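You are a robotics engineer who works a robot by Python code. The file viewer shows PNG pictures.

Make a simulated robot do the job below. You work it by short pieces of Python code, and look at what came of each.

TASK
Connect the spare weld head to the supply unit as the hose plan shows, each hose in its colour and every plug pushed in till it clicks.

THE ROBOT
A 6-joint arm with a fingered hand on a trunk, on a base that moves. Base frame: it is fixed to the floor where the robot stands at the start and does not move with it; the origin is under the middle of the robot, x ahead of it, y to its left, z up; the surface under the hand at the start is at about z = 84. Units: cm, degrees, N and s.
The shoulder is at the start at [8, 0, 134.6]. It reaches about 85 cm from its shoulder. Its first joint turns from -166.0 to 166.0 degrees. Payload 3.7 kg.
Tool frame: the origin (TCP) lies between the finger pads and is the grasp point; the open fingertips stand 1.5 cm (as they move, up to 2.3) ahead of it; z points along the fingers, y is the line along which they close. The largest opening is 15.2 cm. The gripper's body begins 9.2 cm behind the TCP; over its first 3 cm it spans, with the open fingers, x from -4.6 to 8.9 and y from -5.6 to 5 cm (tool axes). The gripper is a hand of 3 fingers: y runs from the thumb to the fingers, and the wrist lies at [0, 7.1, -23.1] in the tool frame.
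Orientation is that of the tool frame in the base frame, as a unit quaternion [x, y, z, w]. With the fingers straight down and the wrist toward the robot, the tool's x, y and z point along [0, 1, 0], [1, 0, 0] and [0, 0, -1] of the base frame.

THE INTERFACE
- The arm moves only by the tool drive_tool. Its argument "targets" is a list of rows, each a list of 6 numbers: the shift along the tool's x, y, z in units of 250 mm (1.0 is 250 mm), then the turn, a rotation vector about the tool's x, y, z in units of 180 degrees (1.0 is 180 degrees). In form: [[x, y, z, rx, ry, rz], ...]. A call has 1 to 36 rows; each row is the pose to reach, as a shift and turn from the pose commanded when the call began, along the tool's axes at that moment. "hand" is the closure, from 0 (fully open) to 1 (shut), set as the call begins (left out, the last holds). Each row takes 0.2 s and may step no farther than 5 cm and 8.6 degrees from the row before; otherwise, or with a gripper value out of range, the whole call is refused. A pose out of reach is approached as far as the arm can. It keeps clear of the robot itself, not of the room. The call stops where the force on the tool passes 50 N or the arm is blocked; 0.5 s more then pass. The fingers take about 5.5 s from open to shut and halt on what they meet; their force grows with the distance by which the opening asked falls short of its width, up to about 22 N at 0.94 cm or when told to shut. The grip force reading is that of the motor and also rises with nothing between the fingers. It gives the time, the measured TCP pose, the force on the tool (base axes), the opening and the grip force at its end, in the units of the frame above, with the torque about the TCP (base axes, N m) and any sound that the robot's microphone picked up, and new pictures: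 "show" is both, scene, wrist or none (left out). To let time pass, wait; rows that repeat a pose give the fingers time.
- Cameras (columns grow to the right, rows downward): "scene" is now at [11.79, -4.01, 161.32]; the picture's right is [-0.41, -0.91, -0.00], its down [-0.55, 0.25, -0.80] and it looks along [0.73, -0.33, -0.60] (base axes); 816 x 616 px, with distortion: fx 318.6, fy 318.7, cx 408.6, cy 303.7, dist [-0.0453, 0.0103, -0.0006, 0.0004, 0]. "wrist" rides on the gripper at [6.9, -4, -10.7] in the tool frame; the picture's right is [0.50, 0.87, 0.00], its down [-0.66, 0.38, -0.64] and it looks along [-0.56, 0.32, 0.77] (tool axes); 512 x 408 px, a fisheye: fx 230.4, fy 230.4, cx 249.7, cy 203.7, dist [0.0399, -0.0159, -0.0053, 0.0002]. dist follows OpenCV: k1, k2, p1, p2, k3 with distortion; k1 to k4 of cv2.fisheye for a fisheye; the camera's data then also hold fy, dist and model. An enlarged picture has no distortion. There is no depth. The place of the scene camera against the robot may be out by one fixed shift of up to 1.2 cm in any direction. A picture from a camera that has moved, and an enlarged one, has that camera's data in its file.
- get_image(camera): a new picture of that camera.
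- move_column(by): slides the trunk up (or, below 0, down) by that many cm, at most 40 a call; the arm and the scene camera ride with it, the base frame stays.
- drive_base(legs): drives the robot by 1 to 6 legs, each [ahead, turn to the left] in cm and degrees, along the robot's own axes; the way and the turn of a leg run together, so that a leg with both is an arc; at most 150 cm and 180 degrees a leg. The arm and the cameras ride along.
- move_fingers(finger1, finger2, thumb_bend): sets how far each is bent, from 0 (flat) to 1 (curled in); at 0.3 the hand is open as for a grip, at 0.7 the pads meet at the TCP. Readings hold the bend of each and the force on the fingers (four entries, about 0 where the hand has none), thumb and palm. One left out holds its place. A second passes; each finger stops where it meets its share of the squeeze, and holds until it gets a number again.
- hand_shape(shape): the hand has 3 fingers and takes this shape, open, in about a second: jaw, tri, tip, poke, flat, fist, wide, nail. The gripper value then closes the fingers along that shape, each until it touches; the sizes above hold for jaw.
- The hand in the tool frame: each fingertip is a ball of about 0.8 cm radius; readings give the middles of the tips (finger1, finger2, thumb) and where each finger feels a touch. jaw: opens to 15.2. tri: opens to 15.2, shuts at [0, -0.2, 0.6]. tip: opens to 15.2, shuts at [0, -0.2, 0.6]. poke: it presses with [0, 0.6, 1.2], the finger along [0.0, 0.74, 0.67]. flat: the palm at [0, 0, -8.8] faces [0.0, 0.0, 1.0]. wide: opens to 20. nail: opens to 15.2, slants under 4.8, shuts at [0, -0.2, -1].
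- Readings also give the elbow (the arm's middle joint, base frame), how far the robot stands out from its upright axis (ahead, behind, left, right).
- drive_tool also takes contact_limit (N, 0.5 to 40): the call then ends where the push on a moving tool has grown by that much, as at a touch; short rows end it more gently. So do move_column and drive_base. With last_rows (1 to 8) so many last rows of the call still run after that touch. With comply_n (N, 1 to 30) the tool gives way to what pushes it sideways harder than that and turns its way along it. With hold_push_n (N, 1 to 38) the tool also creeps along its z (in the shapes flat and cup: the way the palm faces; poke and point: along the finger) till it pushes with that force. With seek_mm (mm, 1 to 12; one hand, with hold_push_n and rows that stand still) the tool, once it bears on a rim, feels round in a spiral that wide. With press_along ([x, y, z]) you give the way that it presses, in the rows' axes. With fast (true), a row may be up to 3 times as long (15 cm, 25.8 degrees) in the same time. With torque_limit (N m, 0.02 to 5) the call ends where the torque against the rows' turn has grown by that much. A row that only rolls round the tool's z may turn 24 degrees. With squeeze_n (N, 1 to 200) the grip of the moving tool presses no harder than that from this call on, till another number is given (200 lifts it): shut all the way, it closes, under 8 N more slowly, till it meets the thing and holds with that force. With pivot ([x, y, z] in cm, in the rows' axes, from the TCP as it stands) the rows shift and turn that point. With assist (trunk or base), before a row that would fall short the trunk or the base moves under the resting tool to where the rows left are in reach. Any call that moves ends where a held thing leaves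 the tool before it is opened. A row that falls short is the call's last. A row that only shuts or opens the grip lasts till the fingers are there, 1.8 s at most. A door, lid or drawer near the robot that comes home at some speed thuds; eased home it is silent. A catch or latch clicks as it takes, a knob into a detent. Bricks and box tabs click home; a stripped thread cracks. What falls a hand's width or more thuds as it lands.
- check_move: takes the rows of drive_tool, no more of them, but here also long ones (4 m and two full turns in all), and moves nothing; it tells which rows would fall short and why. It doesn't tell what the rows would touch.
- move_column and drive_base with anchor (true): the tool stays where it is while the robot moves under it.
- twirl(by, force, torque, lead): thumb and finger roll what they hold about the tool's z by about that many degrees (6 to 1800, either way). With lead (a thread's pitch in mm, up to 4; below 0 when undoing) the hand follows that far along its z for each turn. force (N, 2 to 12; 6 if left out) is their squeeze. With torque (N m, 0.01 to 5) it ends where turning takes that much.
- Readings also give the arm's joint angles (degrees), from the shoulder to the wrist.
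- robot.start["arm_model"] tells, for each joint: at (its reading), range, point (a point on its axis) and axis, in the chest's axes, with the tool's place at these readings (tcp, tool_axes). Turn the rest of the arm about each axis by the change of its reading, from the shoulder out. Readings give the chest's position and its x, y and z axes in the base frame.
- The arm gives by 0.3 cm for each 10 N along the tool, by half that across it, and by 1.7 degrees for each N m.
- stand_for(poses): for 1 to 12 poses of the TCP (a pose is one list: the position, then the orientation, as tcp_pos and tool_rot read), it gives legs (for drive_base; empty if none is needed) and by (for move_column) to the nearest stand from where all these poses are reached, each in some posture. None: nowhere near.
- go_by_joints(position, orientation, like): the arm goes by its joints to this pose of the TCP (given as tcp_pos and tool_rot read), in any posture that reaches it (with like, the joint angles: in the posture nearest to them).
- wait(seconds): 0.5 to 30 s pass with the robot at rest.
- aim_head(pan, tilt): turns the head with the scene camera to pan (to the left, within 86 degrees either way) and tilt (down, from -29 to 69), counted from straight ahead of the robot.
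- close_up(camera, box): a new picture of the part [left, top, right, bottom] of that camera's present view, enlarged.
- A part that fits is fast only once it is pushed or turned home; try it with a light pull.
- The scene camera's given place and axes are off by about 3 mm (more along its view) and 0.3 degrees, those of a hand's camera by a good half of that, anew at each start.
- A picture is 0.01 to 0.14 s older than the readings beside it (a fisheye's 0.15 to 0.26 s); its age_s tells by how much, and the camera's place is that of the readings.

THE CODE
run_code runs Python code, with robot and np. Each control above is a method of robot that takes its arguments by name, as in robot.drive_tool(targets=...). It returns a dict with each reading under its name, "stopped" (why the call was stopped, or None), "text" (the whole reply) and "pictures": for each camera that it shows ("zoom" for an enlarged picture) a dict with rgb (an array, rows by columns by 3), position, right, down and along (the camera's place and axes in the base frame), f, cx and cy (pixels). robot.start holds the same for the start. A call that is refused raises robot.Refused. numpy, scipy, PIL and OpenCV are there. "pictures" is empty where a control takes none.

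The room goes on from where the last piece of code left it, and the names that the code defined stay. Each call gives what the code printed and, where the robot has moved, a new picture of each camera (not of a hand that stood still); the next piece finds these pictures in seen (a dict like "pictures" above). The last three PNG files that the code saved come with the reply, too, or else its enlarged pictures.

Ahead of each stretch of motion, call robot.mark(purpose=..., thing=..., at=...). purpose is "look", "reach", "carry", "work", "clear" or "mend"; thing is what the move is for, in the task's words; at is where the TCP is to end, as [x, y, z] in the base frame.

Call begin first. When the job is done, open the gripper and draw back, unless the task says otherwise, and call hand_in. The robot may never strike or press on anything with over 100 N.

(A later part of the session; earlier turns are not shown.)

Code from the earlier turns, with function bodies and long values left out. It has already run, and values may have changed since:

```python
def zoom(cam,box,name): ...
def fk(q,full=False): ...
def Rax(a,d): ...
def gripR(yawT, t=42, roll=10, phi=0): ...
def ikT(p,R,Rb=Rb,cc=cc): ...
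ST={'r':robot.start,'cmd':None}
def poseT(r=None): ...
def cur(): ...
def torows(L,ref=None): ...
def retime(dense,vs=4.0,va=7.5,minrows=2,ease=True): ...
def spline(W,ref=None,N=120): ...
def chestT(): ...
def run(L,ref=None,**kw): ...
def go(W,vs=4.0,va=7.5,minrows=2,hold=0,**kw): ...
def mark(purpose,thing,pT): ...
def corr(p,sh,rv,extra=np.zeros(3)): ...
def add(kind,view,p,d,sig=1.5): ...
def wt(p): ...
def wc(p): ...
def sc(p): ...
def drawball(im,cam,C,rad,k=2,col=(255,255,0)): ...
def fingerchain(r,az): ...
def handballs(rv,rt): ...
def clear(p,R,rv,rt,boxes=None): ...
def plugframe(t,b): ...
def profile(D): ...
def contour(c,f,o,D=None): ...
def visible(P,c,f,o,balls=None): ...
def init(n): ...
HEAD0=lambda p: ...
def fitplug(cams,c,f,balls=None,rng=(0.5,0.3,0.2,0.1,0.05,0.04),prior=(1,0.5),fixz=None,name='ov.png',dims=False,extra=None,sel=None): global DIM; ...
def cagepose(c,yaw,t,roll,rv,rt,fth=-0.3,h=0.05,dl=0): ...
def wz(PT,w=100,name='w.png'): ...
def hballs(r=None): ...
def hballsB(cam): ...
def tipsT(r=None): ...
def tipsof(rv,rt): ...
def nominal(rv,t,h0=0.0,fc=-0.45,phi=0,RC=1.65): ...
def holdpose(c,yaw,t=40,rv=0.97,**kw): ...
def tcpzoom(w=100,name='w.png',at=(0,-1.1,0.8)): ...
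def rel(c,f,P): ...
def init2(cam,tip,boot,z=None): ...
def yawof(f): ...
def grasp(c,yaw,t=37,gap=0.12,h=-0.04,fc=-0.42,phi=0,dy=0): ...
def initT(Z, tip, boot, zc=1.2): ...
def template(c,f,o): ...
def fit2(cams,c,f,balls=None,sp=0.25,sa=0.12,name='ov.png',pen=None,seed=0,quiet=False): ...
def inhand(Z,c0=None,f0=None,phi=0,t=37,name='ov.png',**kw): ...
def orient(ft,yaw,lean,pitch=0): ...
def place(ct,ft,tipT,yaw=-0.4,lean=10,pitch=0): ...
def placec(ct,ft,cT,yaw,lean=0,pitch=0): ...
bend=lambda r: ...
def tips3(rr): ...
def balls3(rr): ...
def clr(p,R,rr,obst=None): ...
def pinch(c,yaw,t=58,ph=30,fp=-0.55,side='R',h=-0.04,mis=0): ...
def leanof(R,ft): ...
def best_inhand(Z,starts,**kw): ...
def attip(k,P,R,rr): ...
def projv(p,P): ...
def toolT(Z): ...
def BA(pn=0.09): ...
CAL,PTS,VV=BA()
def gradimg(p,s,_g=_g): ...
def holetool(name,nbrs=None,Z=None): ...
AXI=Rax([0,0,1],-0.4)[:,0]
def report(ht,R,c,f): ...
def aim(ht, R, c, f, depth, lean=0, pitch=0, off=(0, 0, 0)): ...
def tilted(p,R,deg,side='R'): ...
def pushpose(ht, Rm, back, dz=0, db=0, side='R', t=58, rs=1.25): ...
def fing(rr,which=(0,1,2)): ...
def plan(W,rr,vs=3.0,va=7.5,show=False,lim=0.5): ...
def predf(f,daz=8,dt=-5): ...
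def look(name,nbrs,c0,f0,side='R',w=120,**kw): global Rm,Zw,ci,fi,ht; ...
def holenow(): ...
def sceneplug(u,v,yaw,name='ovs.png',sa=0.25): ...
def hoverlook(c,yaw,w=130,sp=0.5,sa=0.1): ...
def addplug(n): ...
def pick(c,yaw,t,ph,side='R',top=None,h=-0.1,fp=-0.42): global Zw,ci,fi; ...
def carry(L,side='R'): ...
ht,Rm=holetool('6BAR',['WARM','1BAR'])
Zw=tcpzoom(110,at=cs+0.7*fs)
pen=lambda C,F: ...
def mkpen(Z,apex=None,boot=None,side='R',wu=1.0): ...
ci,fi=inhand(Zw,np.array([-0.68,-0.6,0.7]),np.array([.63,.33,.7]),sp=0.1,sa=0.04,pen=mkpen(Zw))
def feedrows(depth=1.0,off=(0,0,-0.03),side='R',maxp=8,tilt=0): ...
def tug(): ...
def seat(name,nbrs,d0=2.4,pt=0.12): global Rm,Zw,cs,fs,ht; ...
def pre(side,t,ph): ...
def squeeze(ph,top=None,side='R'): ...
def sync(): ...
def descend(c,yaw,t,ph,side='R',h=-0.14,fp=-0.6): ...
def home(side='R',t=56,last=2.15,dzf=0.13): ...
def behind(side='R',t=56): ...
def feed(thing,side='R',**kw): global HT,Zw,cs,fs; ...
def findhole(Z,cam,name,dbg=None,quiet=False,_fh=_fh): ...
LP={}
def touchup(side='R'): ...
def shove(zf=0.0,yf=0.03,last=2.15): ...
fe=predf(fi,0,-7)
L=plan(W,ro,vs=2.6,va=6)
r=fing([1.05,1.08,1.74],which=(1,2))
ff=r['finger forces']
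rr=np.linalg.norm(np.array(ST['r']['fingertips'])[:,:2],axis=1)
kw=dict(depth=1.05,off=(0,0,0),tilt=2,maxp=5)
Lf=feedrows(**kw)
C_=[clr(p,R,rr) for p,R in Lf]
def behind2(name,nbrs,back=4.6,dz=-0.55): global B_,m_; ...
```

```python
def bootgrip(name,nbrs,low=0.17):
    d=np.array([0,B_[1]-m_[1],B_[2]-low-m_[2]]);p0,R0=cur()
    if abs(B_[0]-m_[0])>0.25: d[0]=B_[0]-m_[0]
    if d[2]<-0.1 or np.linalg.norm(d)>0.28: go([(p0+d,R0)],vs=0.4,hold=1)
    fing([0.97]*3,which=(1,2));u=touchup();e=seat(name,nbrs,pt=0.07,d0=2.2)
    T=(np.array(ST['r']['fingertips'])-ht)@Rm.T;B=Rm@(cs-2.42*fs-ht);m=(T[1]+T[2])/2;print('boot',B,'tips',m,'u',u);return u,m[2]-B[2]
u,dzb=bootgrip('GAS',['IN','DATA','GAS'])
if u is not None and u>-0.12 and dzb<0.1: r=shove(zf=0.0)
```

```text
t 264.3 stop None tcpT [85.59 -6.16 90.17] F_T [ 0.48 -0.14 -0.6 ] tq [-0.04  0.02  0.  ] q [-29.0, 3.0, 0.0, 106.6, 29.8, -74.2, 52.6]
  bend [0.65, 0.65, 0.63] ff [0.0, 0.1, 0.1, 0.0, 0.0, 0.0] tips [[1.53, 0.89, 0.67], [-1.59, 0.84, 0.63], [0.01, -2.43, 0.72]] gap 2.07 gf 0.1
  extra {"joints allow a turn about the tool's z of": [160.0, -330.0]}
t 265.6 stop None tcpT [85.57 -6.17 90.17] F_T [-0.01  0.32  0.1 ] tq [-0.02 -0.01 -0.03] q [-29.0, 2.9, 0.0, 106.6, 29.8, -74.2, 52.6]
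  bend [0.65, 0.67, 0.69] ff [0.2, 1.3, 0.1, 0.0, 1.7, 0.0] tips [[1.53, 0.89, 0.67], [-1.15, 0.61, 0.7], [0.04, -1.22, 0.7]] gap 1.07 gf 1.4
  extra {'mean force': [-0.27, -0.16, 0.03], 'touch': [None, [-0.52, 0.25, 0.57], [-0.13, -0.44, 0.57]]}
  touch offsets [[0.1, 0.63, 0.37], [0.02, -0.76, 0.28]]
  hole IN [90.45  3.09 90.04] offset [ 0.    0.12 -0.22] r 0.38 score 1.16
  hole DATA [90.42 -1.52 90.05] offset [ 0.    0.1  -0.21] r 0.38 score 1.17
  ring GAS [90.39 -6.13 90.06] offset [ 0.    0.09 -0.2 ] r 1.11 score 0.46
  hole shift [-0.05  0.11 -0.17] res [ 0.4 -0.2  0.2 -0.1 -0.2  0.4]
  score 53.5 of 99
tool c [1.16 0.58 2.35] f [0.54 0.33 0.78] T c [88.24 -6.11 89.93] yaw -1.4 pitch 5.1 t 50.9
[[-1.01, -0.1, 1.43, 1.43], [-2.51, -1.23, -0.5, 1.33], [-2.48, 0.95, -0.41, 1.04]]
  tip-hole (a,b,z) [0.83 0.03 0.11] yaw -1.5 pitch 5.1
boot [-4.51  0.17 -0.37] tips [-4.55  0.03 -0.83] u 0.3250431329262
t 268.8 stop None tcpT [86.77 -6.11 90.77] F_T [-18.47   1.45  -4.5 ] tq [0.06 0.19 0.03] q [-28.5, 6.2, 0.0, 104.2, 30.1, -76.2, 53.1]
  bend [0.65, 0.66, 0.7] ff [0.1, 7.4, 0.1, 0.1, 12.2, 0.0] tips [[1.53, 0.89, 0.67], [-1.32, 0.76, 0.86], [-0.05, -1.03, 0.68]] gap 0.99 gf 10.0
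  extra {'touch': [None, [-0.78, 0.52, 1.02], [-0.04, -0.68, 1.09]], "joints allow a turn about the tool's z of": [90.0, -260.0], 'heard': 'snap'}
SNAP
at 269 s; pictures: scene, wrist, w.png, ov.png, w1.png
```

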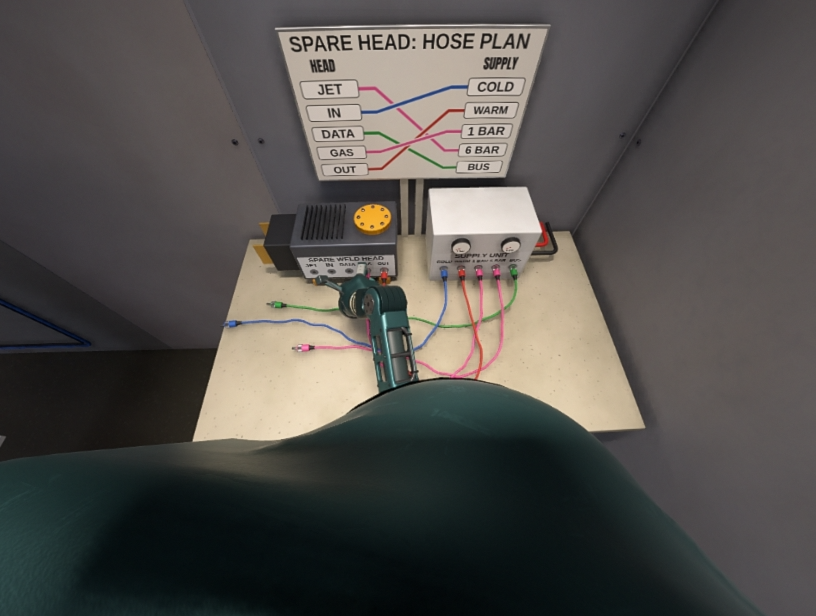

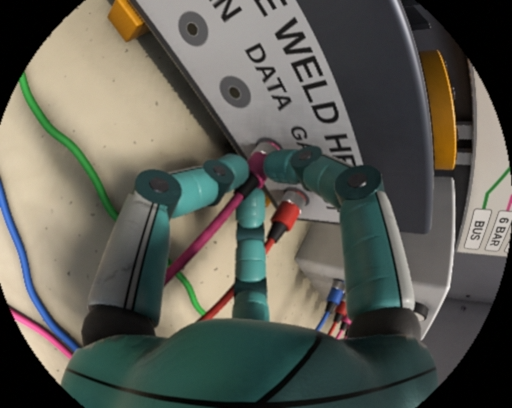

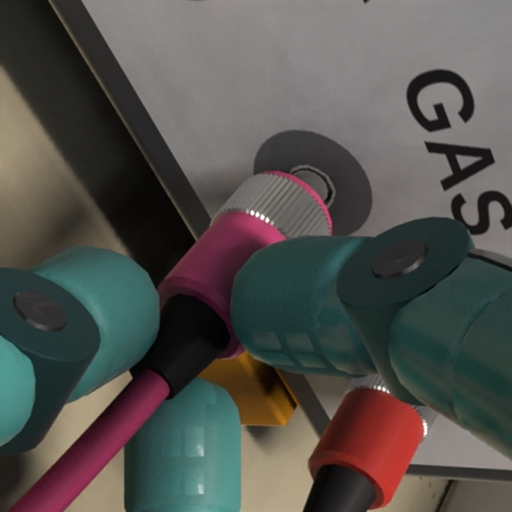

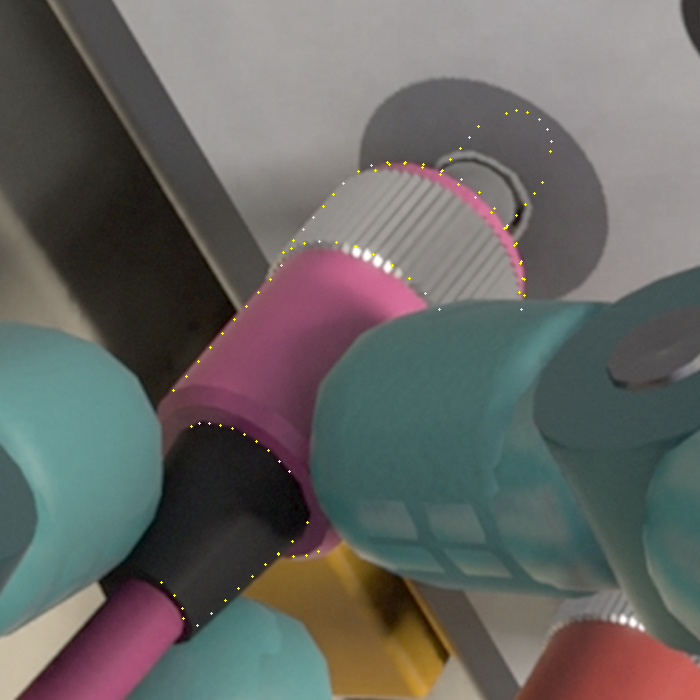

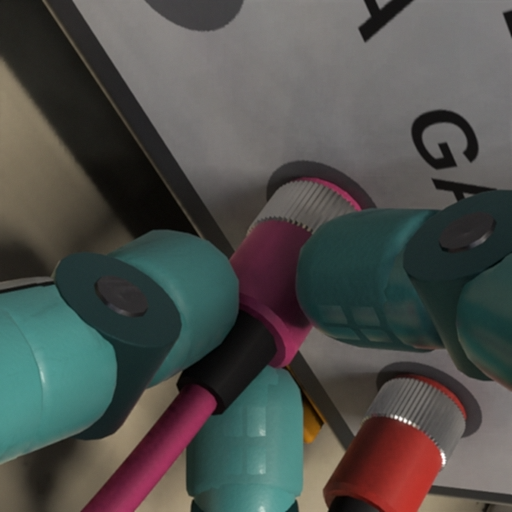

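```python
r=tug()
if r['stopped']: sync()
addplug('GAS');ST['busy']=None
for n,(u,v,y) in dict(green=(277,305,83),blue=(232,324,96),p1=(303,349,92)).items():
    LP[n]=sceneplug(u,v,y,name=None)
Rb_,cc_=chestT()
for n in ('green','blue'):
  c,y=LP[n]
  for t,ph,mis in ((52,26,0),(48,26,0),(48,31,0),(45,31,0),(48,31,-5),(48,31,-10),(48,36,-5)):
    pG,RG,_=pinch(c,y,t,ph,fp=-0.55,h=0.05,mis=mis);ro=pre('R',t,ph)
    print(n,t,ph,mis,clr(pG,RG,ro),'wrist',(pG+RG@[0,7.06,-23.07]).round(1),[(dz,round(ikT(pG,RG,Rb_,cc_+[0,0,dz])[1],1),round(ikT(pG+[0,0,2],RG,Rb_,cc_+[0,0,dz])[0][5])) for dz in (0,-4,-8,-12)])
for dz in (0,-4,-8,-12):
    R2=gripR(0,t=56,roll=0,phi=30);q2,D2=ikT(PTS['DATA']+[-5,0,0],R2,Rb_,cc_+[0,0,dz]);print(dz,(Rb_@fk(q2,True)[2][2]+cc_+[0,0,dz]).round(1))
```

```text
t 269.9 stop None tcpT [86.42 -6.15 91.01] F_T [ 2.29  2.45 -2.3 ] tq [ 0.03 -0.02  0.01] q [-28.6, 4.5, 0.0, 106.5, 29.9, -75.5, 52.9]
  bend [0.65, 0.66, 0.7] ff [0.1, 2.2, 0.0, 0.0, 3.5, 0.1] tips [[1.53, 0.89, 0.67], [-1.32, 0.76, 0.86], [0.03, -1.05, 0.85]] gap 1.08 gf 2.9
  extra {'touch': [None, [-0.74, 0.37, 0.82], [-0.29, -0.51, 0.73]], "joints allow a turn about the tool's z of": [90.0, -260.0]}
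  score 99.1 of 144
[84.14 18.18 84.97] 82.16724215372187
  score 91.1 of 144
[78.82 29.22 84.97] 95.4764955928311
  score 101.5 of 144
[71.41  9.4  84.97] 91.00443193034398
green 52 26 0 ['head', -1.87, 48, 0.01] wrist [ 88.4   0.7 102.8] [(0, np.float64(62.3), -93), (-4, np.float64(60.4), -105), (-8, np.float64(58.7), -113), (-12, np.float64(57.1), -119)]
green 48 26 0 ['head', -1.06, 48, 0.01] wrist [ 88.6   2.  103.9] [(0, np.float64(62.3), -93), (-4, np.float64(60.4), -106), (-8, np.float64(58.8), -114), (-12, np.float64(57.3), -120)]
green 48 31 0 ['head', -0.42, 48, 0.01] wrist [ 88.    2.4 104.3] [(0, np.float64(61.8), -92), (-4, np.float64(59.9), -107), (-8, np.float64(58.3), -115), (-12, np.float64(56.8), -121)]
green 45 31 0 ['head', 0.15, 48, 0.01] wrist [ 88.2   3.4 105. ] [(0, np.float64(61.9), -93), (-4, np.float64(60.0), -108), (-8, np.float64(58.4), -116), (-12, np.float64(57.1), -122)]
green 48 31 -5 ['head', 0.41, 48, 0.01] wrist [ 86.7   2.1 104.3] [(0, np.float64(60.6), -99), (-4, np.float64(58.7), -108), (-8, np.float64(57.0), -114), (-12, np.float64(55.6), -120)]
green 48 31 -10 ['head', 1.44, 48, 0.01] wrist [ 85.3   2.  104.3] [(0, np.float64(59.4), -99), (-4, np.float64(57.5), -107), (-8, np.float64(55.8), -113), (-12, np.float64(54.3), -118)]
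green 48 36 -5 ['head', 1.07, 48, 0.01] wrist [ 86.1   2.6 104.6] [(0, np.float64(60.1), -100), (-4, np.float64(58.2), -108), (-8, np.float64(56.5), -115), (-12, np.float64(55.1), -121)]
blue 52 26 0 ['head', -0.36, 48, 0.0] wrist [ 87.   13.2 102.8] [(0, np.float64(65.8), -95), (-4, np.float64(64.0), -97), (-8, np.float64(62.4), -100), (-12, np.float64(61.0), -108)]
blue 48 26 0 ['head', 0.95, 48, 0.01] wrist [ 86.9  14.5 103.9] [(0, np.float64(65.8), -95), (-4, np.float64(64.1), -98), (-8, np.float64(62.5), -101), (-12, np.float64(61.2), -107)]
blue 48 31 0 ['head', 1.77, 48, 0.01] wrist [ 86.2  14.8 104.3] [(0, np.float64(65.3), -94), (-4, np.float64(63.5), -97), (-8, np.float64(62.0), -100), (-12, np.float64(60.7), -110)]
blue 45 31 0 ['head', 2.82, 48, 0.01] wrist [ 86.1  15.8 105. ] [(0, np.float64(65.4), -95), (-4, np.float64(63.7), -98), (-8, np.float64(62.2), -101), (-12, np.float64(60.9), -109)]
blue 48 31 -5 ['head', 2.34, 48, 0.01] wrist [ 85.   14.2 104.3] [(0, np.float64(64.1), -91), (-4, np.float64(62.3), -93), (-8, np.float64(60.7), -104), (-12, np.float64(59.4), -112)]
blue 48 31 -10 ['head', 3.19, 48, 0.01] wrist [ 83.7  13.7 104.3] [(0, np.float64(62.9), -87), (-4, np.float64(61.1), -96), (-8, np.float64(59.5), -106), (-12, np.float64(58.1), -112)]
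blue 48 36 -5 ['head', 3.16, 48, 0.01] wrist [ 84.3  14.5 104.6] [(0, np.float64(63.6), -89), (-4, np.float64(61.8), -92), (-8, np.float64(60.2), -106), (-12, np.float64(58.9), -113)]
0 [ 43.5 -15.1 100.8]
-4 [ 44.5 -14.8  97. ]
-8 [ 46.1 -14.3  93.4]
-12 [ 48.2 -13.7  90. ]
at 270 s; pictures: scene, wrist, w2.png, s.png
```

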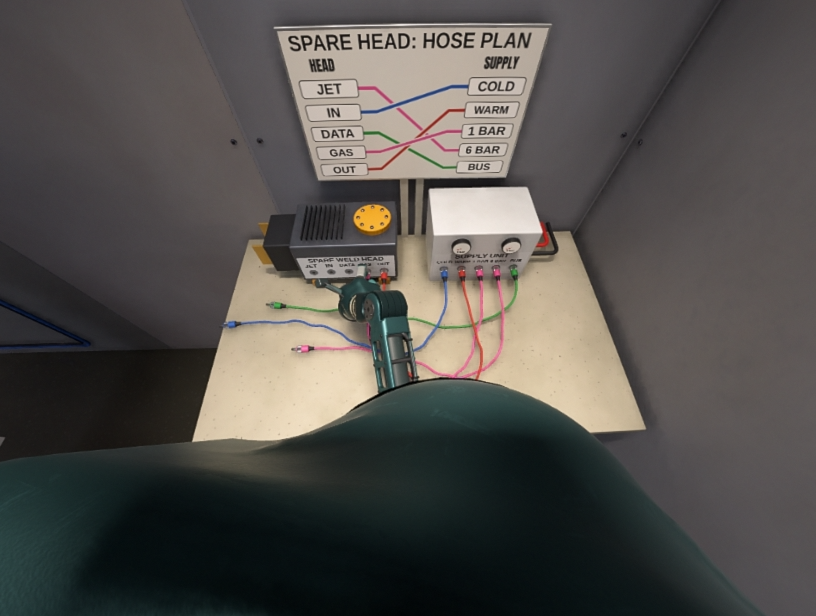

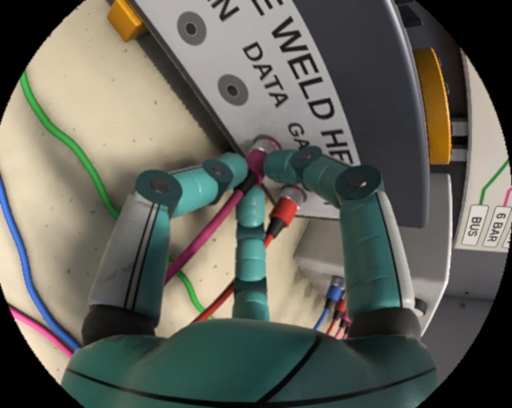

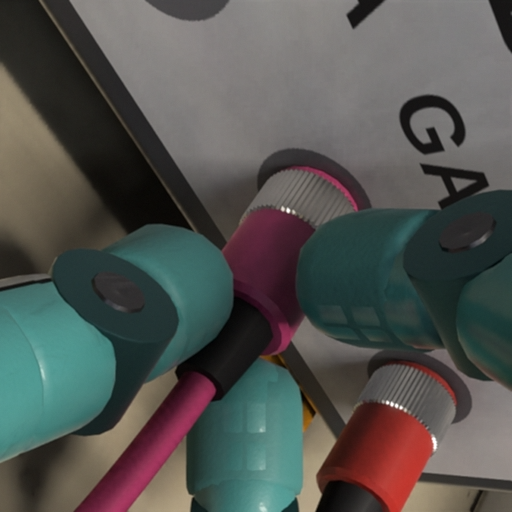

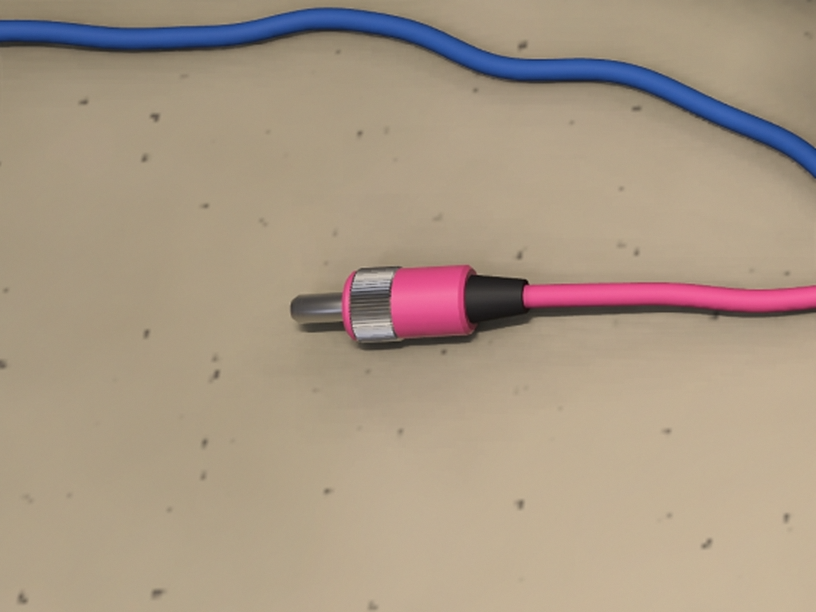

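```python
TP,PH,MIS=46,34,-9
cp,yp=LP['green'];ro=pre('R',TP,PH);print(ro)
pG,RG,_=pinch(cp,yp+MIS,TP,PH,fp=-0.65,h=-0.1,side='R');p,R=cur();print(clr(pG,RG,ro),ikT(pG,RG,*chestT()))
W=[(p+[-1.6,0,2.8],R),([82.5,2,95.5],gripR(20,t=53,roll=0,phi=31)),([83,13,93],gripR(56,t=48,roll=0,phi=33)),(pG+[0,0,3.5],RG),(pG+[0,0,1.6],RG)]
L=plan(W,ro,vs=4,lim=0.2,show=True);print(ST['ok'])
print(robot.check_move(targets=torows(L+[(pG,RG),(pG+[0.4,0.4,-0.3],RG)]))['text'])
zoom('scene',[245,190,425,325],'s.png')
```

```text
[np.float64(1.721802643380856), np.float64(2.290017508253596), np.float64(1.7716227498158479)]
['head', 1.76, 48, -0.14] (array([-42.81,  44.09,   0.  ,  36.73,  34.98, -95.32,  -9.46]), np.float64(59.48417239680708))
rows 14 box ['bootGAS', 0.54, 44] row 0 table 1.46 q4 117.0 q5 29.0 42.0 q6 -109.0 -78.0 q7 -7.0 57.0 D 58.7 elbow 101 dq 13.0
[85.62 -6.26 92.56] [-29.   4.   0. 111.  29. -78.  55.] ['bootGAS', 0.54, 44, 6.32]
[83.92 -5.47 94.64] [-30.   3.   0. 117.  29. -84.  57.] ['bootGAS', 2.7, 29, 8.4]
[83.03 -2.59 95.22] [-31.   4.   0. 117.  32. -89.  54.] ['bootGAS', 3.66, 29, 8.99]
[82.6   0.21 95.45] [-33.   7.   0. 116.  35. -93.  51.] ['bootGAS', 5.31, 28, 9.23]
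[82.5   2.8  95.48] [-34.   9.   0. 113.  38. -96.  47.] ['head', 5.69, 14, 9.27]
[82.55  5.09 95.26] [ -35.   13.    0.  108.   40. -100.   43.] ['head', 5.73, 14, 9.06]
[82.63  7.2  94.85] [ -36.   16.    0.  103.   41. -103.   38.] ['head', 5.75, 14, 8.67]
[82.73  9.21 94.31] [ -37.   19.    0.   97.   42. -105.   32.] ['head', 5.66, 29, 8.14]
[82.86 11.19 93.66] [ -38.   23.    0.   90.   42. -107.   26.] ['head', 5.35, 29, 7.51]
[83.02 13.22 92.92] [ -39.   28.    0.   82.   42. -108.   19.] ['head', 4.85, 24, 6.77]
[83.29 15.19 92.16] [ -41.   33.    0.   72.   40. -109.   11.] ['head', 3.94, 19, 6.03]
[83.62 17.1  91.  ] [ -42.   39.    0.   59.   38. -107.    2.] ['head', 2.8, 19, 4.88]
[83.76 17.83 88.86] [ -43.   42.    0.   48.   36. -102.   -4.] ['head', 2.4, 19, 2.74]
[83.76 17.83 87.57] [-43.  43.   0.  43.  35. -99.  -7.] ['head', 2.4, 19, 1.46]
True
every row is in reach
fingertips at the last pose, as now bent (base frame): [[86.1, -10.9, 86.4], [86.4, -13.0, 84.6], [84.5, -11.6, 84.6]]
at 270 s; pictures: scene, wrist, s.png
```

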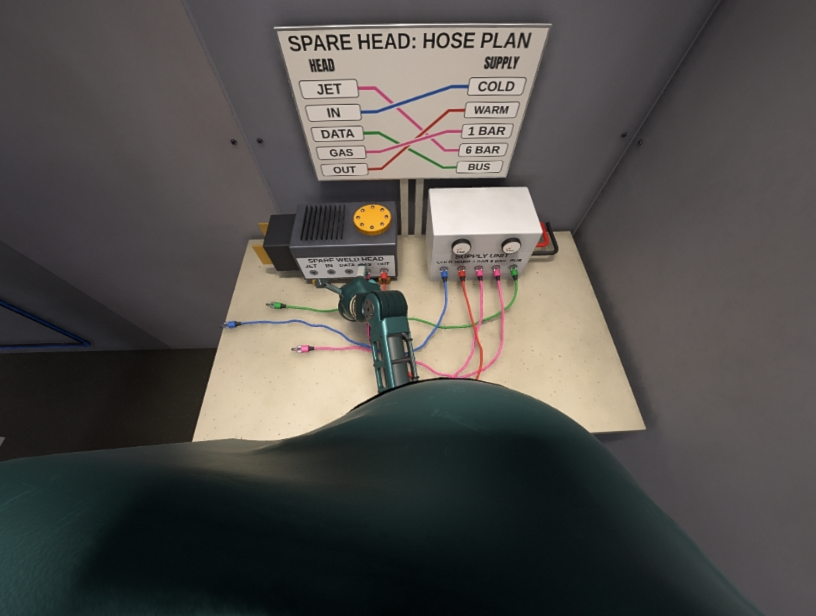

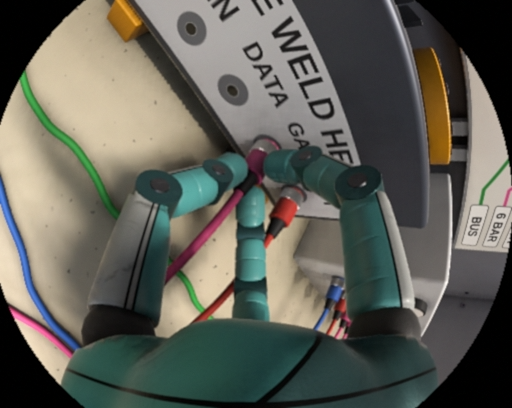

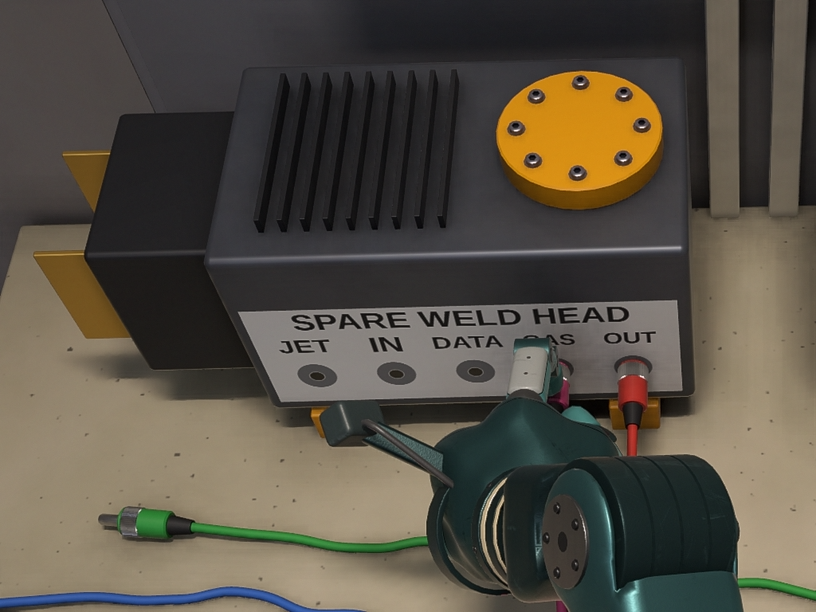

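```python
pG,RG,_=pinch(cp,yp,TP,PH,fp=-0.7,h=-0.1,side='R',mis=MIS)
W=W[:3]+[(pG+[0,0,3.5],RG),(pG+[0,0,1.6],RG)]
L=plan(W,ro,vs=4,lim=0.2);assert ST['ok']
mark('clear','pink hose plug in GAS',W[0][0]);fing(ro)
mark('reach','free plug of the green hose',pG);r=run(L+[L[-1]])
cp,yp=hoverlook(cp,yp)
zoom('scene',[245,210,425,345],'s.png')
```

```text
rows 14 box ['bootGAS', 0.54, 44] row 0 table 1.46 q4 117.0 q5 29.0 42.0 q6 -109.0 -78.0 q7 -7.0 57.0 D 58.8 elbow 101 dq 13.0
t 271.2 stop None tcpT [86.27 -6.25 91.13] F_T [-0.03  0.09  0.  ] tq [-0.02  0.   -0.01] q [-28.7, 4.3, 0.0, 106.7, 29.8, -75.6, 53.0]
  bend [0.65, 0.62, 0.66] ff [0.1, 0.0, 0.1, 0.0, 0.1, 0.0] tips [[1.53, 0.89, 0.67], [-1.85, 1.09, 0.76], [-0.08, -1.84, 0.71]] gap 1.57 gf 0.0
  extra {'mean force': [0.82, 0.19, -0.61]}
t 274.4 stop None tcpT [83.82 17.74 87.45] F_T [-0.53 -0.3   0.  ] tq [-0.04 -0.    0.  ] q [-42.7, 42.9, 0.0, 42.6, 35.1, -99.1, -6.8]
  bend [0.65, 0.62, 0.66] ff [0.1, 0.0, 0.0, 0.0, 0.0, 0.0] tips [[1.53, 0.89, 0.67], [-2.05, 1.18, 0.59], [-0.08, -1.84, 0.71]] gap 1.57 gf 0.1
  extra {"joints allow a turn about the tool's z of": [160.0, -170.0]}
  score 53.4 of 104
tool c [-1.5  -1.08  2.01] f [0.64 0.26 0.73] T c [83.83 17.91 84.73] yaw 81.3 pitch -1.2 t 46.6
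[[1.46, -0.14, 3.56, 3.56], [-0.8, -2.09, 1.56, 2.6], [-0.24, 1.48, 1.43, 2.05]]
  plug (command frame) [83.8  17.92 84.92] yaw 81.2
at 274 s; pictures: scene, wrist, w.png, ov.png, s.png
```

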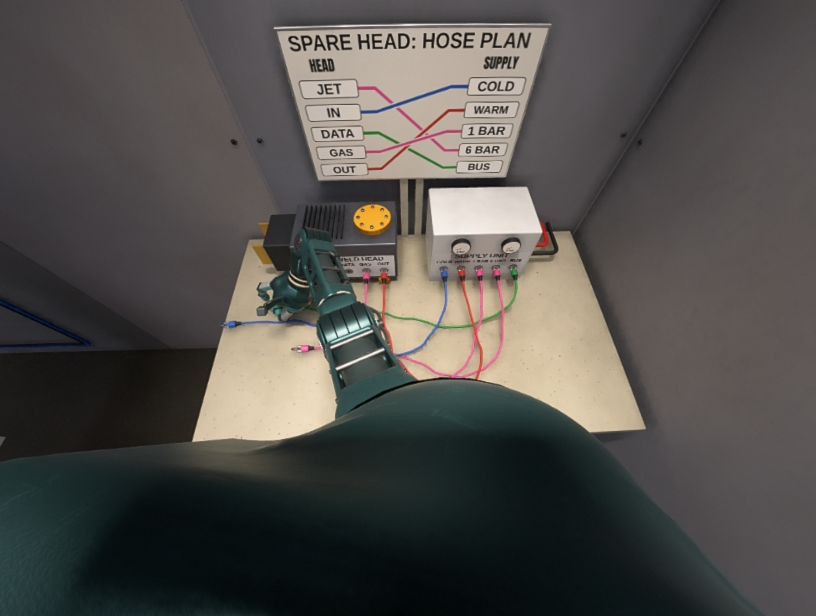

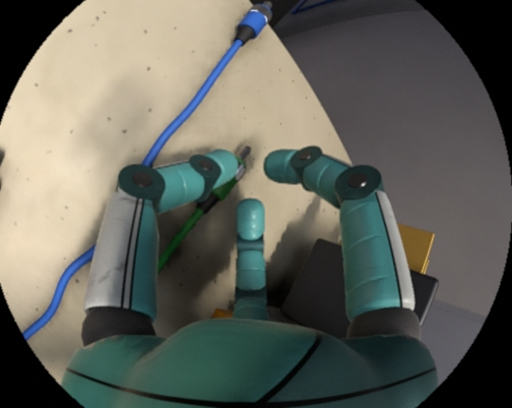

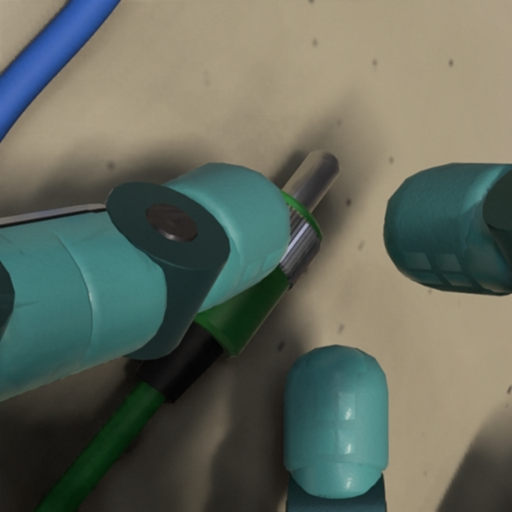

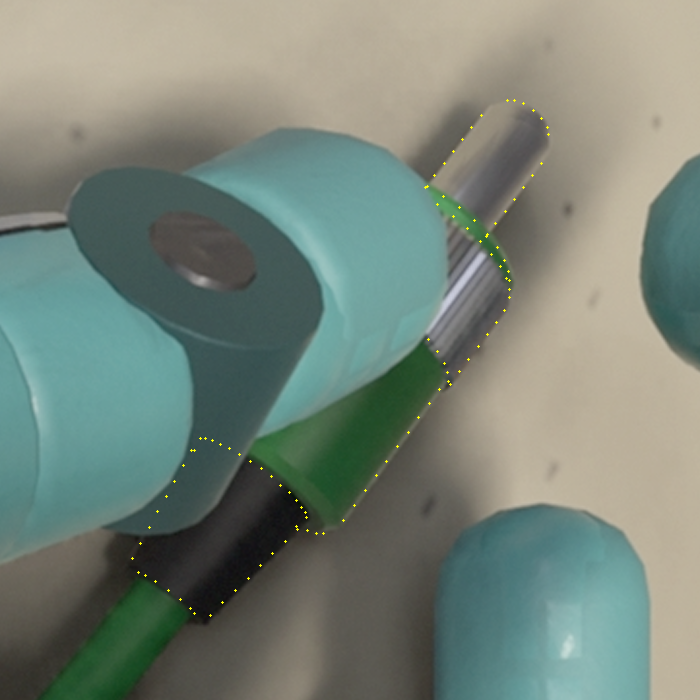

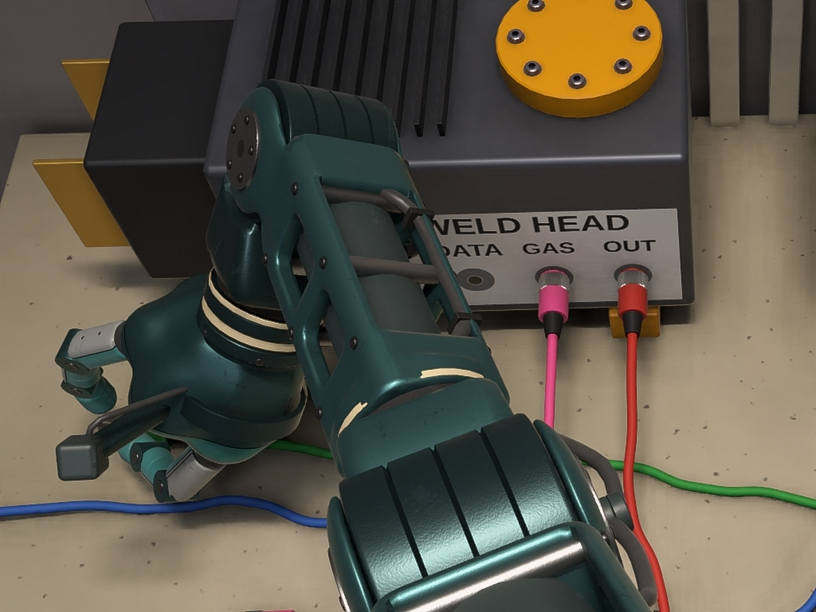

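```python
def pick2(c,yaw,t,ph,mis,top,h=0.08,fp=-0.6):
    global Zw,ci,fi
    pG,RG,_=pinch(c,yaw,t,ph,fp=fp,h=h,mis=mis);print(clr(pG,RG,pre('R',t,ph)))
    r=run(retime(spline([(pG+[0,0,0.85],RG)]),0.6,4)+[(pG+[0,0,z],RG) for z in (0.4,0.12,0,0)]);r=squeeze(ph,top=top);touchup()
    p,R=poseT();Zw=tcpzoom(120,at=R.T@(c-p),name='w0.png')
    ci,fi=inhand(Zw,R.T@(c-p),R.T@Rax([0,0,1],yaw)[:,0],pen=mkpen(Zw),sp=0.2,sa=0.08,name='ov0.png')
    q=rel(R@ci,R@fi,np.array(r['fingertips'])@R.T)
    return r['finger forces'][1]>1 and (q[1,2]+q[2,2])/2<0.2 and min(q[1,0],q[2,0])>-1.15
ok=pick2(cp,yp,TP,PH,MIS+1,1.2,h=0.05,fp=-0.55);print(ok)
```

```text
['head', 2.03, 48, 0.01]
t 276.1 stop None tcpT [83.44 17.68 85.96] F_T [0.47 0.17 1.  ] tq [ 0.   -0.03  0.01] q [-42.8, 42.9, 0.0, 39.4, 34.8, -96.4, -8.5]
  bend [0.65, 0.62, 0.64] ff [0.1, 0.2, 0.0, 0.1, 1.5, 0.1] tips [[1.53, 0.89, 0.67], [-2.05, 1.18, 0.59], [-0.05, -1.8, 0.44]] gap 1.62 gf 1.0
  extra {'touch': [None, None, [-0.54, -1.82, 1.45]], "joints allow a turn about the tool's z of": [160.0, -170.0]}
t 277.4 stop None tcpT [83.45 17.51 86.07] F_T [ 0.87 -0.32  2.5 ] tq [-0.03 -0.06 -0.01] q [-42.8, 42.8, 0.0, 39.8, 34.8, -96.5, -8.4]
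  bend [0.68, 0.63, 0.66] ff [0.0, 5.0, 0.1, 0.0, 2.3, 0.0] tips [[1.14, 0.61, 0.62], [-1.68, 1.05, 0.75], [0.01, -1.52, 0.6]] gap 0.96 gf 3.8
  extra {'mean force': [-0.45, -0.56, 2.39], 'touch': [None, [-1.63, 0.56, 1.32], [-0.33, -0.98, 0.67]]}
  touch offsets [[-0.34, 0.36, -0.57], [0.63, -0.12, -0.03]]
  score 53.6 of 96
tool c [-0.34 -0.19  1.07] f [0.65 0.24 0.72] T c [83.64 17.97 85.04] yaw 82.6 pitch -1.2 t 46.1
[[0.83, 0.03, 1.53, 1.53], [-0.81, -1.66, -0.08, 1.66], [-0.43, 1.39, -0.01, 1.39]]
True
at 277 s; pictures: scene, wrist, w0.png, ov0.png
```

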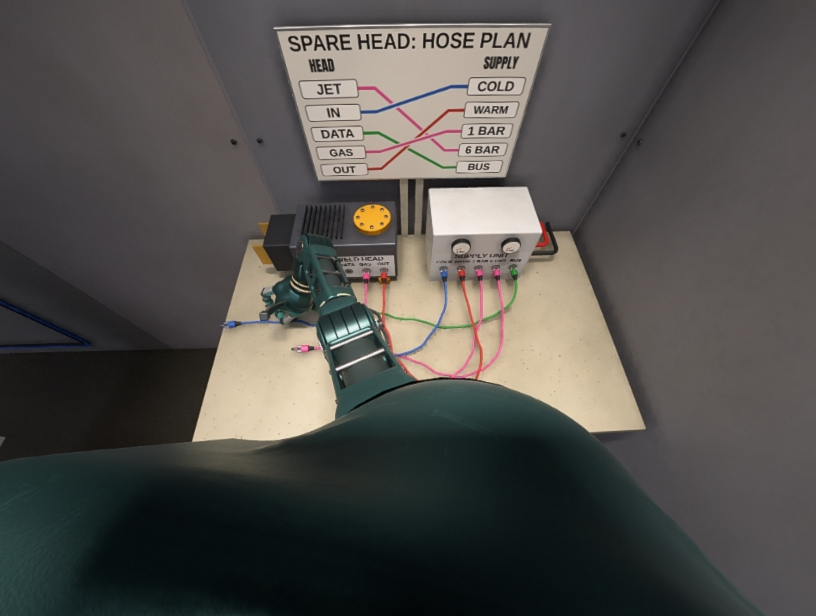

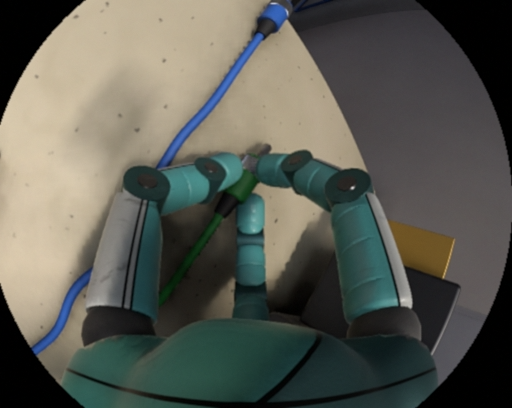

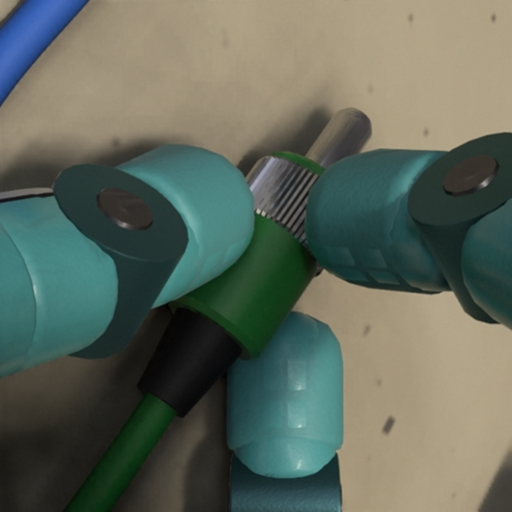

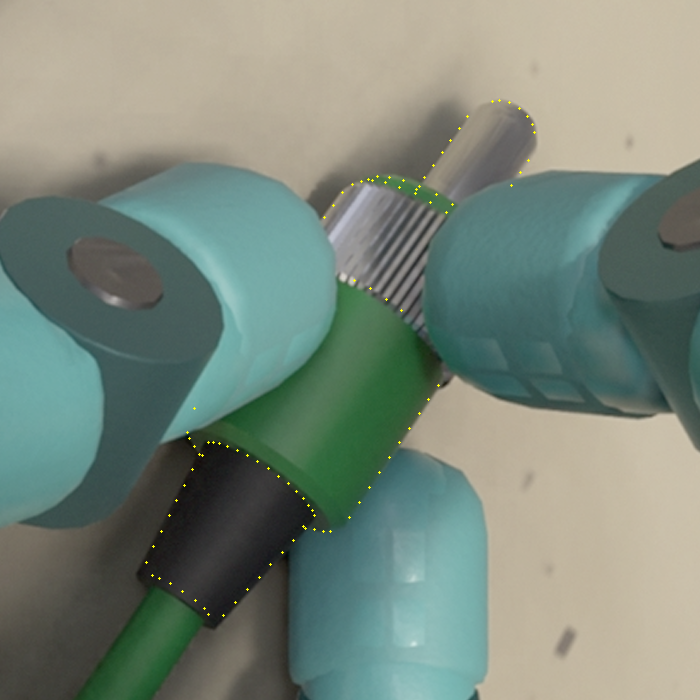

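```python
fe=predf(fi,0,-4);rr=np.linalg.norm(np.array(ST['r']['fingertips'])[:,:2],axis=1)
for ln in (0,5,10,15,20):
    P_=place(ci,fe,PTS['DATA']+[0.9,0,0.1],lean=ln,pitch=4);print(ln,clr(*P_,rr),ikT(*P_,*chestT())[0].round())
print(leanof(cur()[1],fi))
```

```text
0 ['head', 0.16, 9, 4.87] [-34.  13.   0. 100.  30. -77.  71.]
5 ['head', 0.16, 9, 5.01] [-37.  14.   0.  99.  24. -78.  73.]
10 ['head', 0.15, 9, 5.15] [-39.  15.   0.  99.  18. -80.  74.]
15 ['head', 0.15, 9, 5.05] [-42.  16.   0.  98.  13. -81.  75.]
20 ['head', 0.14, 9, 4.92] [-44.  17.   0.  96.   7. -82.  76.]
9.894684205670167
at 277 s; pictures: none, as the robot has not moved
```

```python
p,R=cur();fe=predf(fi,-2,-4)
PF=place(ci,fe,PTS['DATA']+[-1,0,0],lean=10,pitch=4)
mark('carry','green hose plug to DATA',PF[0])
r=run([(p+[0,0,0.25],R),(p+[0,0,0.5],R)]);u=touchup()
if r['finger forces'][1]<3.2: r=fing([1.2,1.48,1.33],which=(1,2));u=touchup()
p,R=cur();Zw=tcpzoom(120,at=ci,name='w0.png');ci,fi=inhand(Zw,ci,fi,pen=mkpen(Zw),sp=0.15,sa=0.06,name='ov0.png');fe=predf(fi,-2,-3)
W=[(p+[-0.1,0,1.5],R),placec(ci,fi,[82.3,15.8,90.5],62,lean=8),placec(ci,fe,[79,7.5,94.5],24,lean=8),placec(ci,fe,[79.5,0.5,94],4,lean=10),place(ci,fe,PTS['DATA']+[-3.2,0,0.9],lean=10,pitch=4),place(ci,fe,PTS['DATA']+[-1,0,0],lean=10,pitch=4)]
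L=plan(W,rr,vs=2.4,va=6,show=True);print(ST['ok']);print(robot.check_move(targets=torows(L))['text'])
```

```text
t 278.2 stop None tcpT [83.41 17.5  86.38] F_T [ 0.02  0.22 -1.5 ] tq [-0.01 -0.   -0.01] q [-42.8, 42.3, 0.0, 41.5, 34.9, -97.7, -7.6]
  bend [0.68, 0.64, 0.68] ff [0.0, 4.7, 0.1, 0.0, 4.8, 0.0] tips [[1.14, 0.61, 0.62], [-1.51, 0.95, 0.71], [0.04, -1.43, 0.78]] gap 0.87 gf 4.6
  extra {'touch': [None, [-1.48, 0.41, 0.6], [-0.25, -0.92, 0.83]], "joints allow a turn about the tool's z of": [160.0, -170.0]}
  touch offsets [[-0.52, -0.13, -0.12], [0.58, -0.11, -0.0]]
  score 52.7 of 95
tool c [-0.27 -0.25  1.05] f [0.63 0.27 0.72] T c [83.51 18.   85.38] yaw 80.4 pitch -1.2 t 46.4
[[0.81, -0.03, 1.5, 1.5], [-0.71, -1.61, -0.03, 1.61], [-0.33, 1.21, -0.11, 1.21]]
rows 20 box ['bootGAS', 1.58, 28] row 19 table 1.53 q4 120.0 q5 16.0 39.0 q6 -105.0 -80.0 q7 -7.0 79.0 D 58.7 elbow 101 dq 12.0
[83.48 17.64 87.54] [ -43.   42.    0.   44.   35. -100.   -7.] ['head', 2.8, 19, 1.53]
[83.17 17.42 89.29] [ -43.   39.    0.   54.   37. -104.   -1.] ['head', 3.29, 19, 3.27]
[82.77 16.75 90.28] [ -43.   34.    0.   65.   38. -105.    8.] ['head', 4.32, 19, 4.27]
[82.4  16.04 90.91] [ -43.   30.    0.   74.   39. -105.   15.] ['head', 5.33, 22, 4.9]
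[81.97 15.22 91.59] [ -43.   26.    0.   81.   39. -104.   22.] ['head', 6.1, 24, 5.58]
[81.42 14.3  92.39] [ -44.   23.    0.   88.   39. -104.   30.] ['head', 6.99, 26, 6.37]
[80.8  13.31 93.16] [ -44.   21.    0.   95.   38. -103.   37.] ['head', 7.76, 29, 7.13]
[80.17 12.25 93.88] [ -45.   18.    0.  100.   37. -103.   44.] ['head', 8.48, 9, 7.85]
[79.56 11.11 94.53] [ -45.   16.    0.  105.   36. -102.   51.] ['head', 8.75, 9, 8.49]
[79.03  9.87 95.05] [ -46.   14.    0.  109.   34. -102.   57.] ['head', 9.12, 9, 9.01]
[78.67  8.5  95.41] [ -47.   13.    0.  113.   31. -101.   63.] ['head', 9.39, 9, 9.37]
[78.56  6.98 95.51] [ -47.   11.    0.  116.   28. -100.   68.] ['head', 9.43, 9, 9.48]
[78.6   5.21 95.46] [-47.  10.   0. 117.  25. -98.  72.] ['head', 9.33, 9, 9.44]
[78.71  3.25 95.35] [-46.   9.   0. 119.  22. -97.  76.] ['head', 9.19, 9, 9.34]
[78.91  1.14 95.12] [-46.   8.   0. 120.  19. -96.  79.] ['bootGAS', 8.84, 29, 9.1]
[80.03 -0.5  94.25] [-45.   7.   0. 118.  17. -92.  79.] ['bootGAS', 6.91, 29, 8.22]
[81.83 -1.26 93.03] [-43.   7.   0. 114.  16. -86.  78.] ['bootGAS', 4.72, 29, 7.01]
[83.81 -1.56 91.9 ] [-42.   8.   0. 109.  16. -82.  76.] ['bootGAS', 2.82, 29, 5.87]
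[85.22 -1.56 91.3 ] [-41.  10.   0. 105.  17. -80.  74.] ['bootGAS', 1.95, 29, 5.28]
[85.94 -1.56 91.03] [-40.  11.   0. 103.  17. -80.  74.] ['bootGAS', 1.58, 28, 5.01]
True
every row is in reach
fingertips at the last pose, as now bent (base frame): [[81.1, -31.9, 91.5], [79.1, -32.8, 89.9], [80.5, -30.3, 89.9]]
at 278 s; pictures: scene, wrist, w0.png, ov0.png
```

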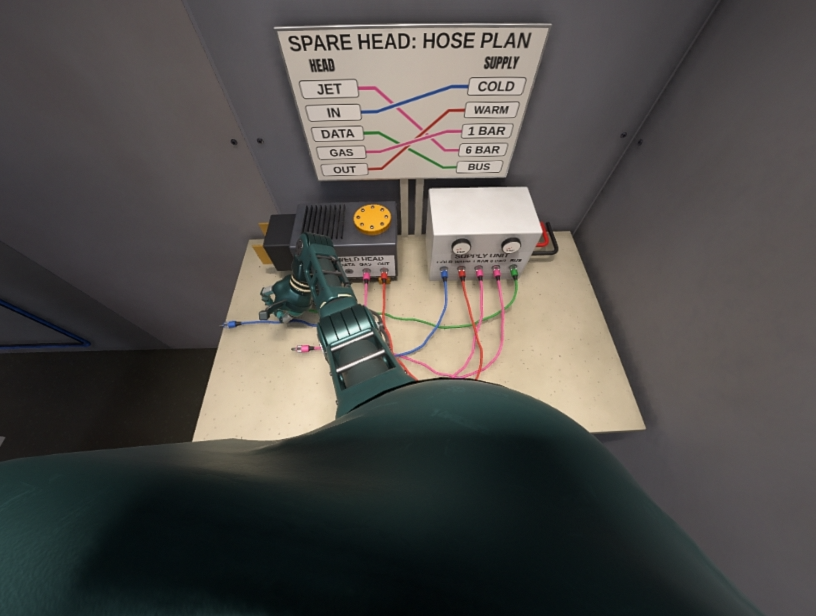

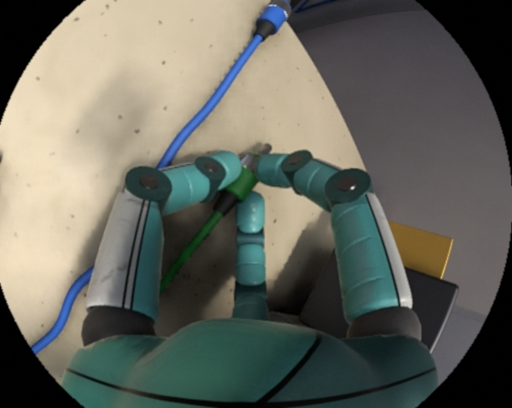

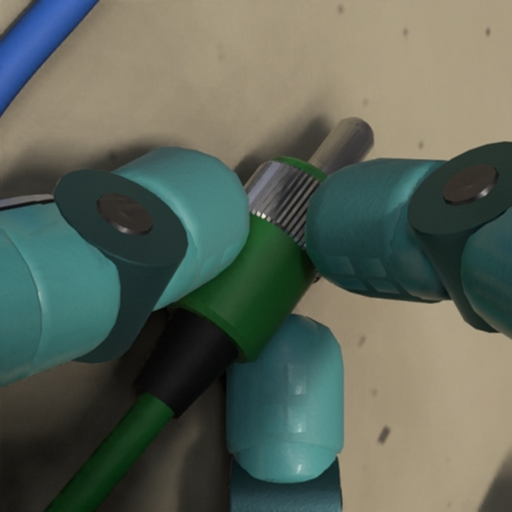

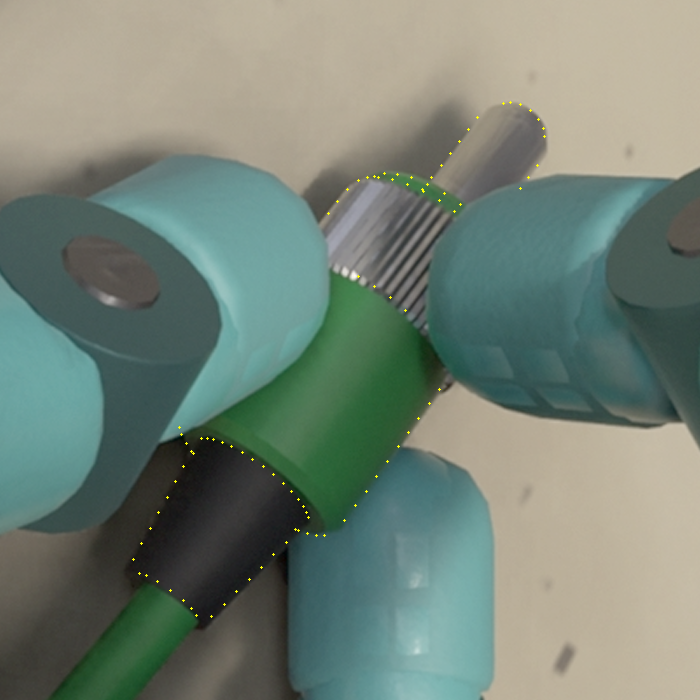

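```python
r=run(L+[L[-1]]);assert r['stopped'] is None and r['finger forces'][1]>1.5
look('DATA',['JET','IN','DATA'],ci,fe)
```

```text
t 282.8 stop None tcpT [85.86 -1.57 90.94] F_T [ 0.25  1.05 -0.4 ] tq [-0.   -0.04 -0.03] q [-40.7, 10.8, 0.0, 103.5, 17.0, -79.8, 73.8]
  bend [0.68, 0.64, 0.68] ff [0.1, 4.7, 0.1, 0.0, 4.8, 0.0] tips [[1.14, 0.61, 0.62], [-1.7, 0.94, 0.6], [0.03, -1.37, 0.74]] gap 0.83 gf 5.1
  extra {'touch': [None, [-1.44, 0.41, 0.69], [-0.27, -0.87, 0.88]], "joints allow a turn about the tool's z of": [70.0, -260.0]}
  hole JET [90.47  7.53 90.21] offset [ 0.   -0.03 -0.05] r 0.37 score 1.17
  hole IN [90.45  2.97 90.22] offset [ 0.   -0.   -0.04] r 0.38 score 1.17
  hole DATA [90.42 -1.6  90.23] offset [ 0.    0.03 -0.03] r 0.38 score 1.2
  hole shift [ 0.05 -0.02 -0.11] res [ 0.2 -0.5  0.2  0.2 -0.3  0.3]
  score 52.0 of 93
tool c [-0.26 -0.16  0.98] f [0.63 0.32 0.71] T c [86.38 -1.68 90.06] yaw -4.9 pitch 2.8 t 45.3
[[0.87, 0.1, 1.39, 1.39], [-0.81, -1.66, -0.11, 1.66], [-0.38, 1.2, -0.16, 1.21]]
  tip-hole (a,b,z) [-0.99 -0.29  0.03] yaw -4.9 pitch 2.8
at 283 s; pictures: scene, wrist, hz.png, w.png, ov.png
```

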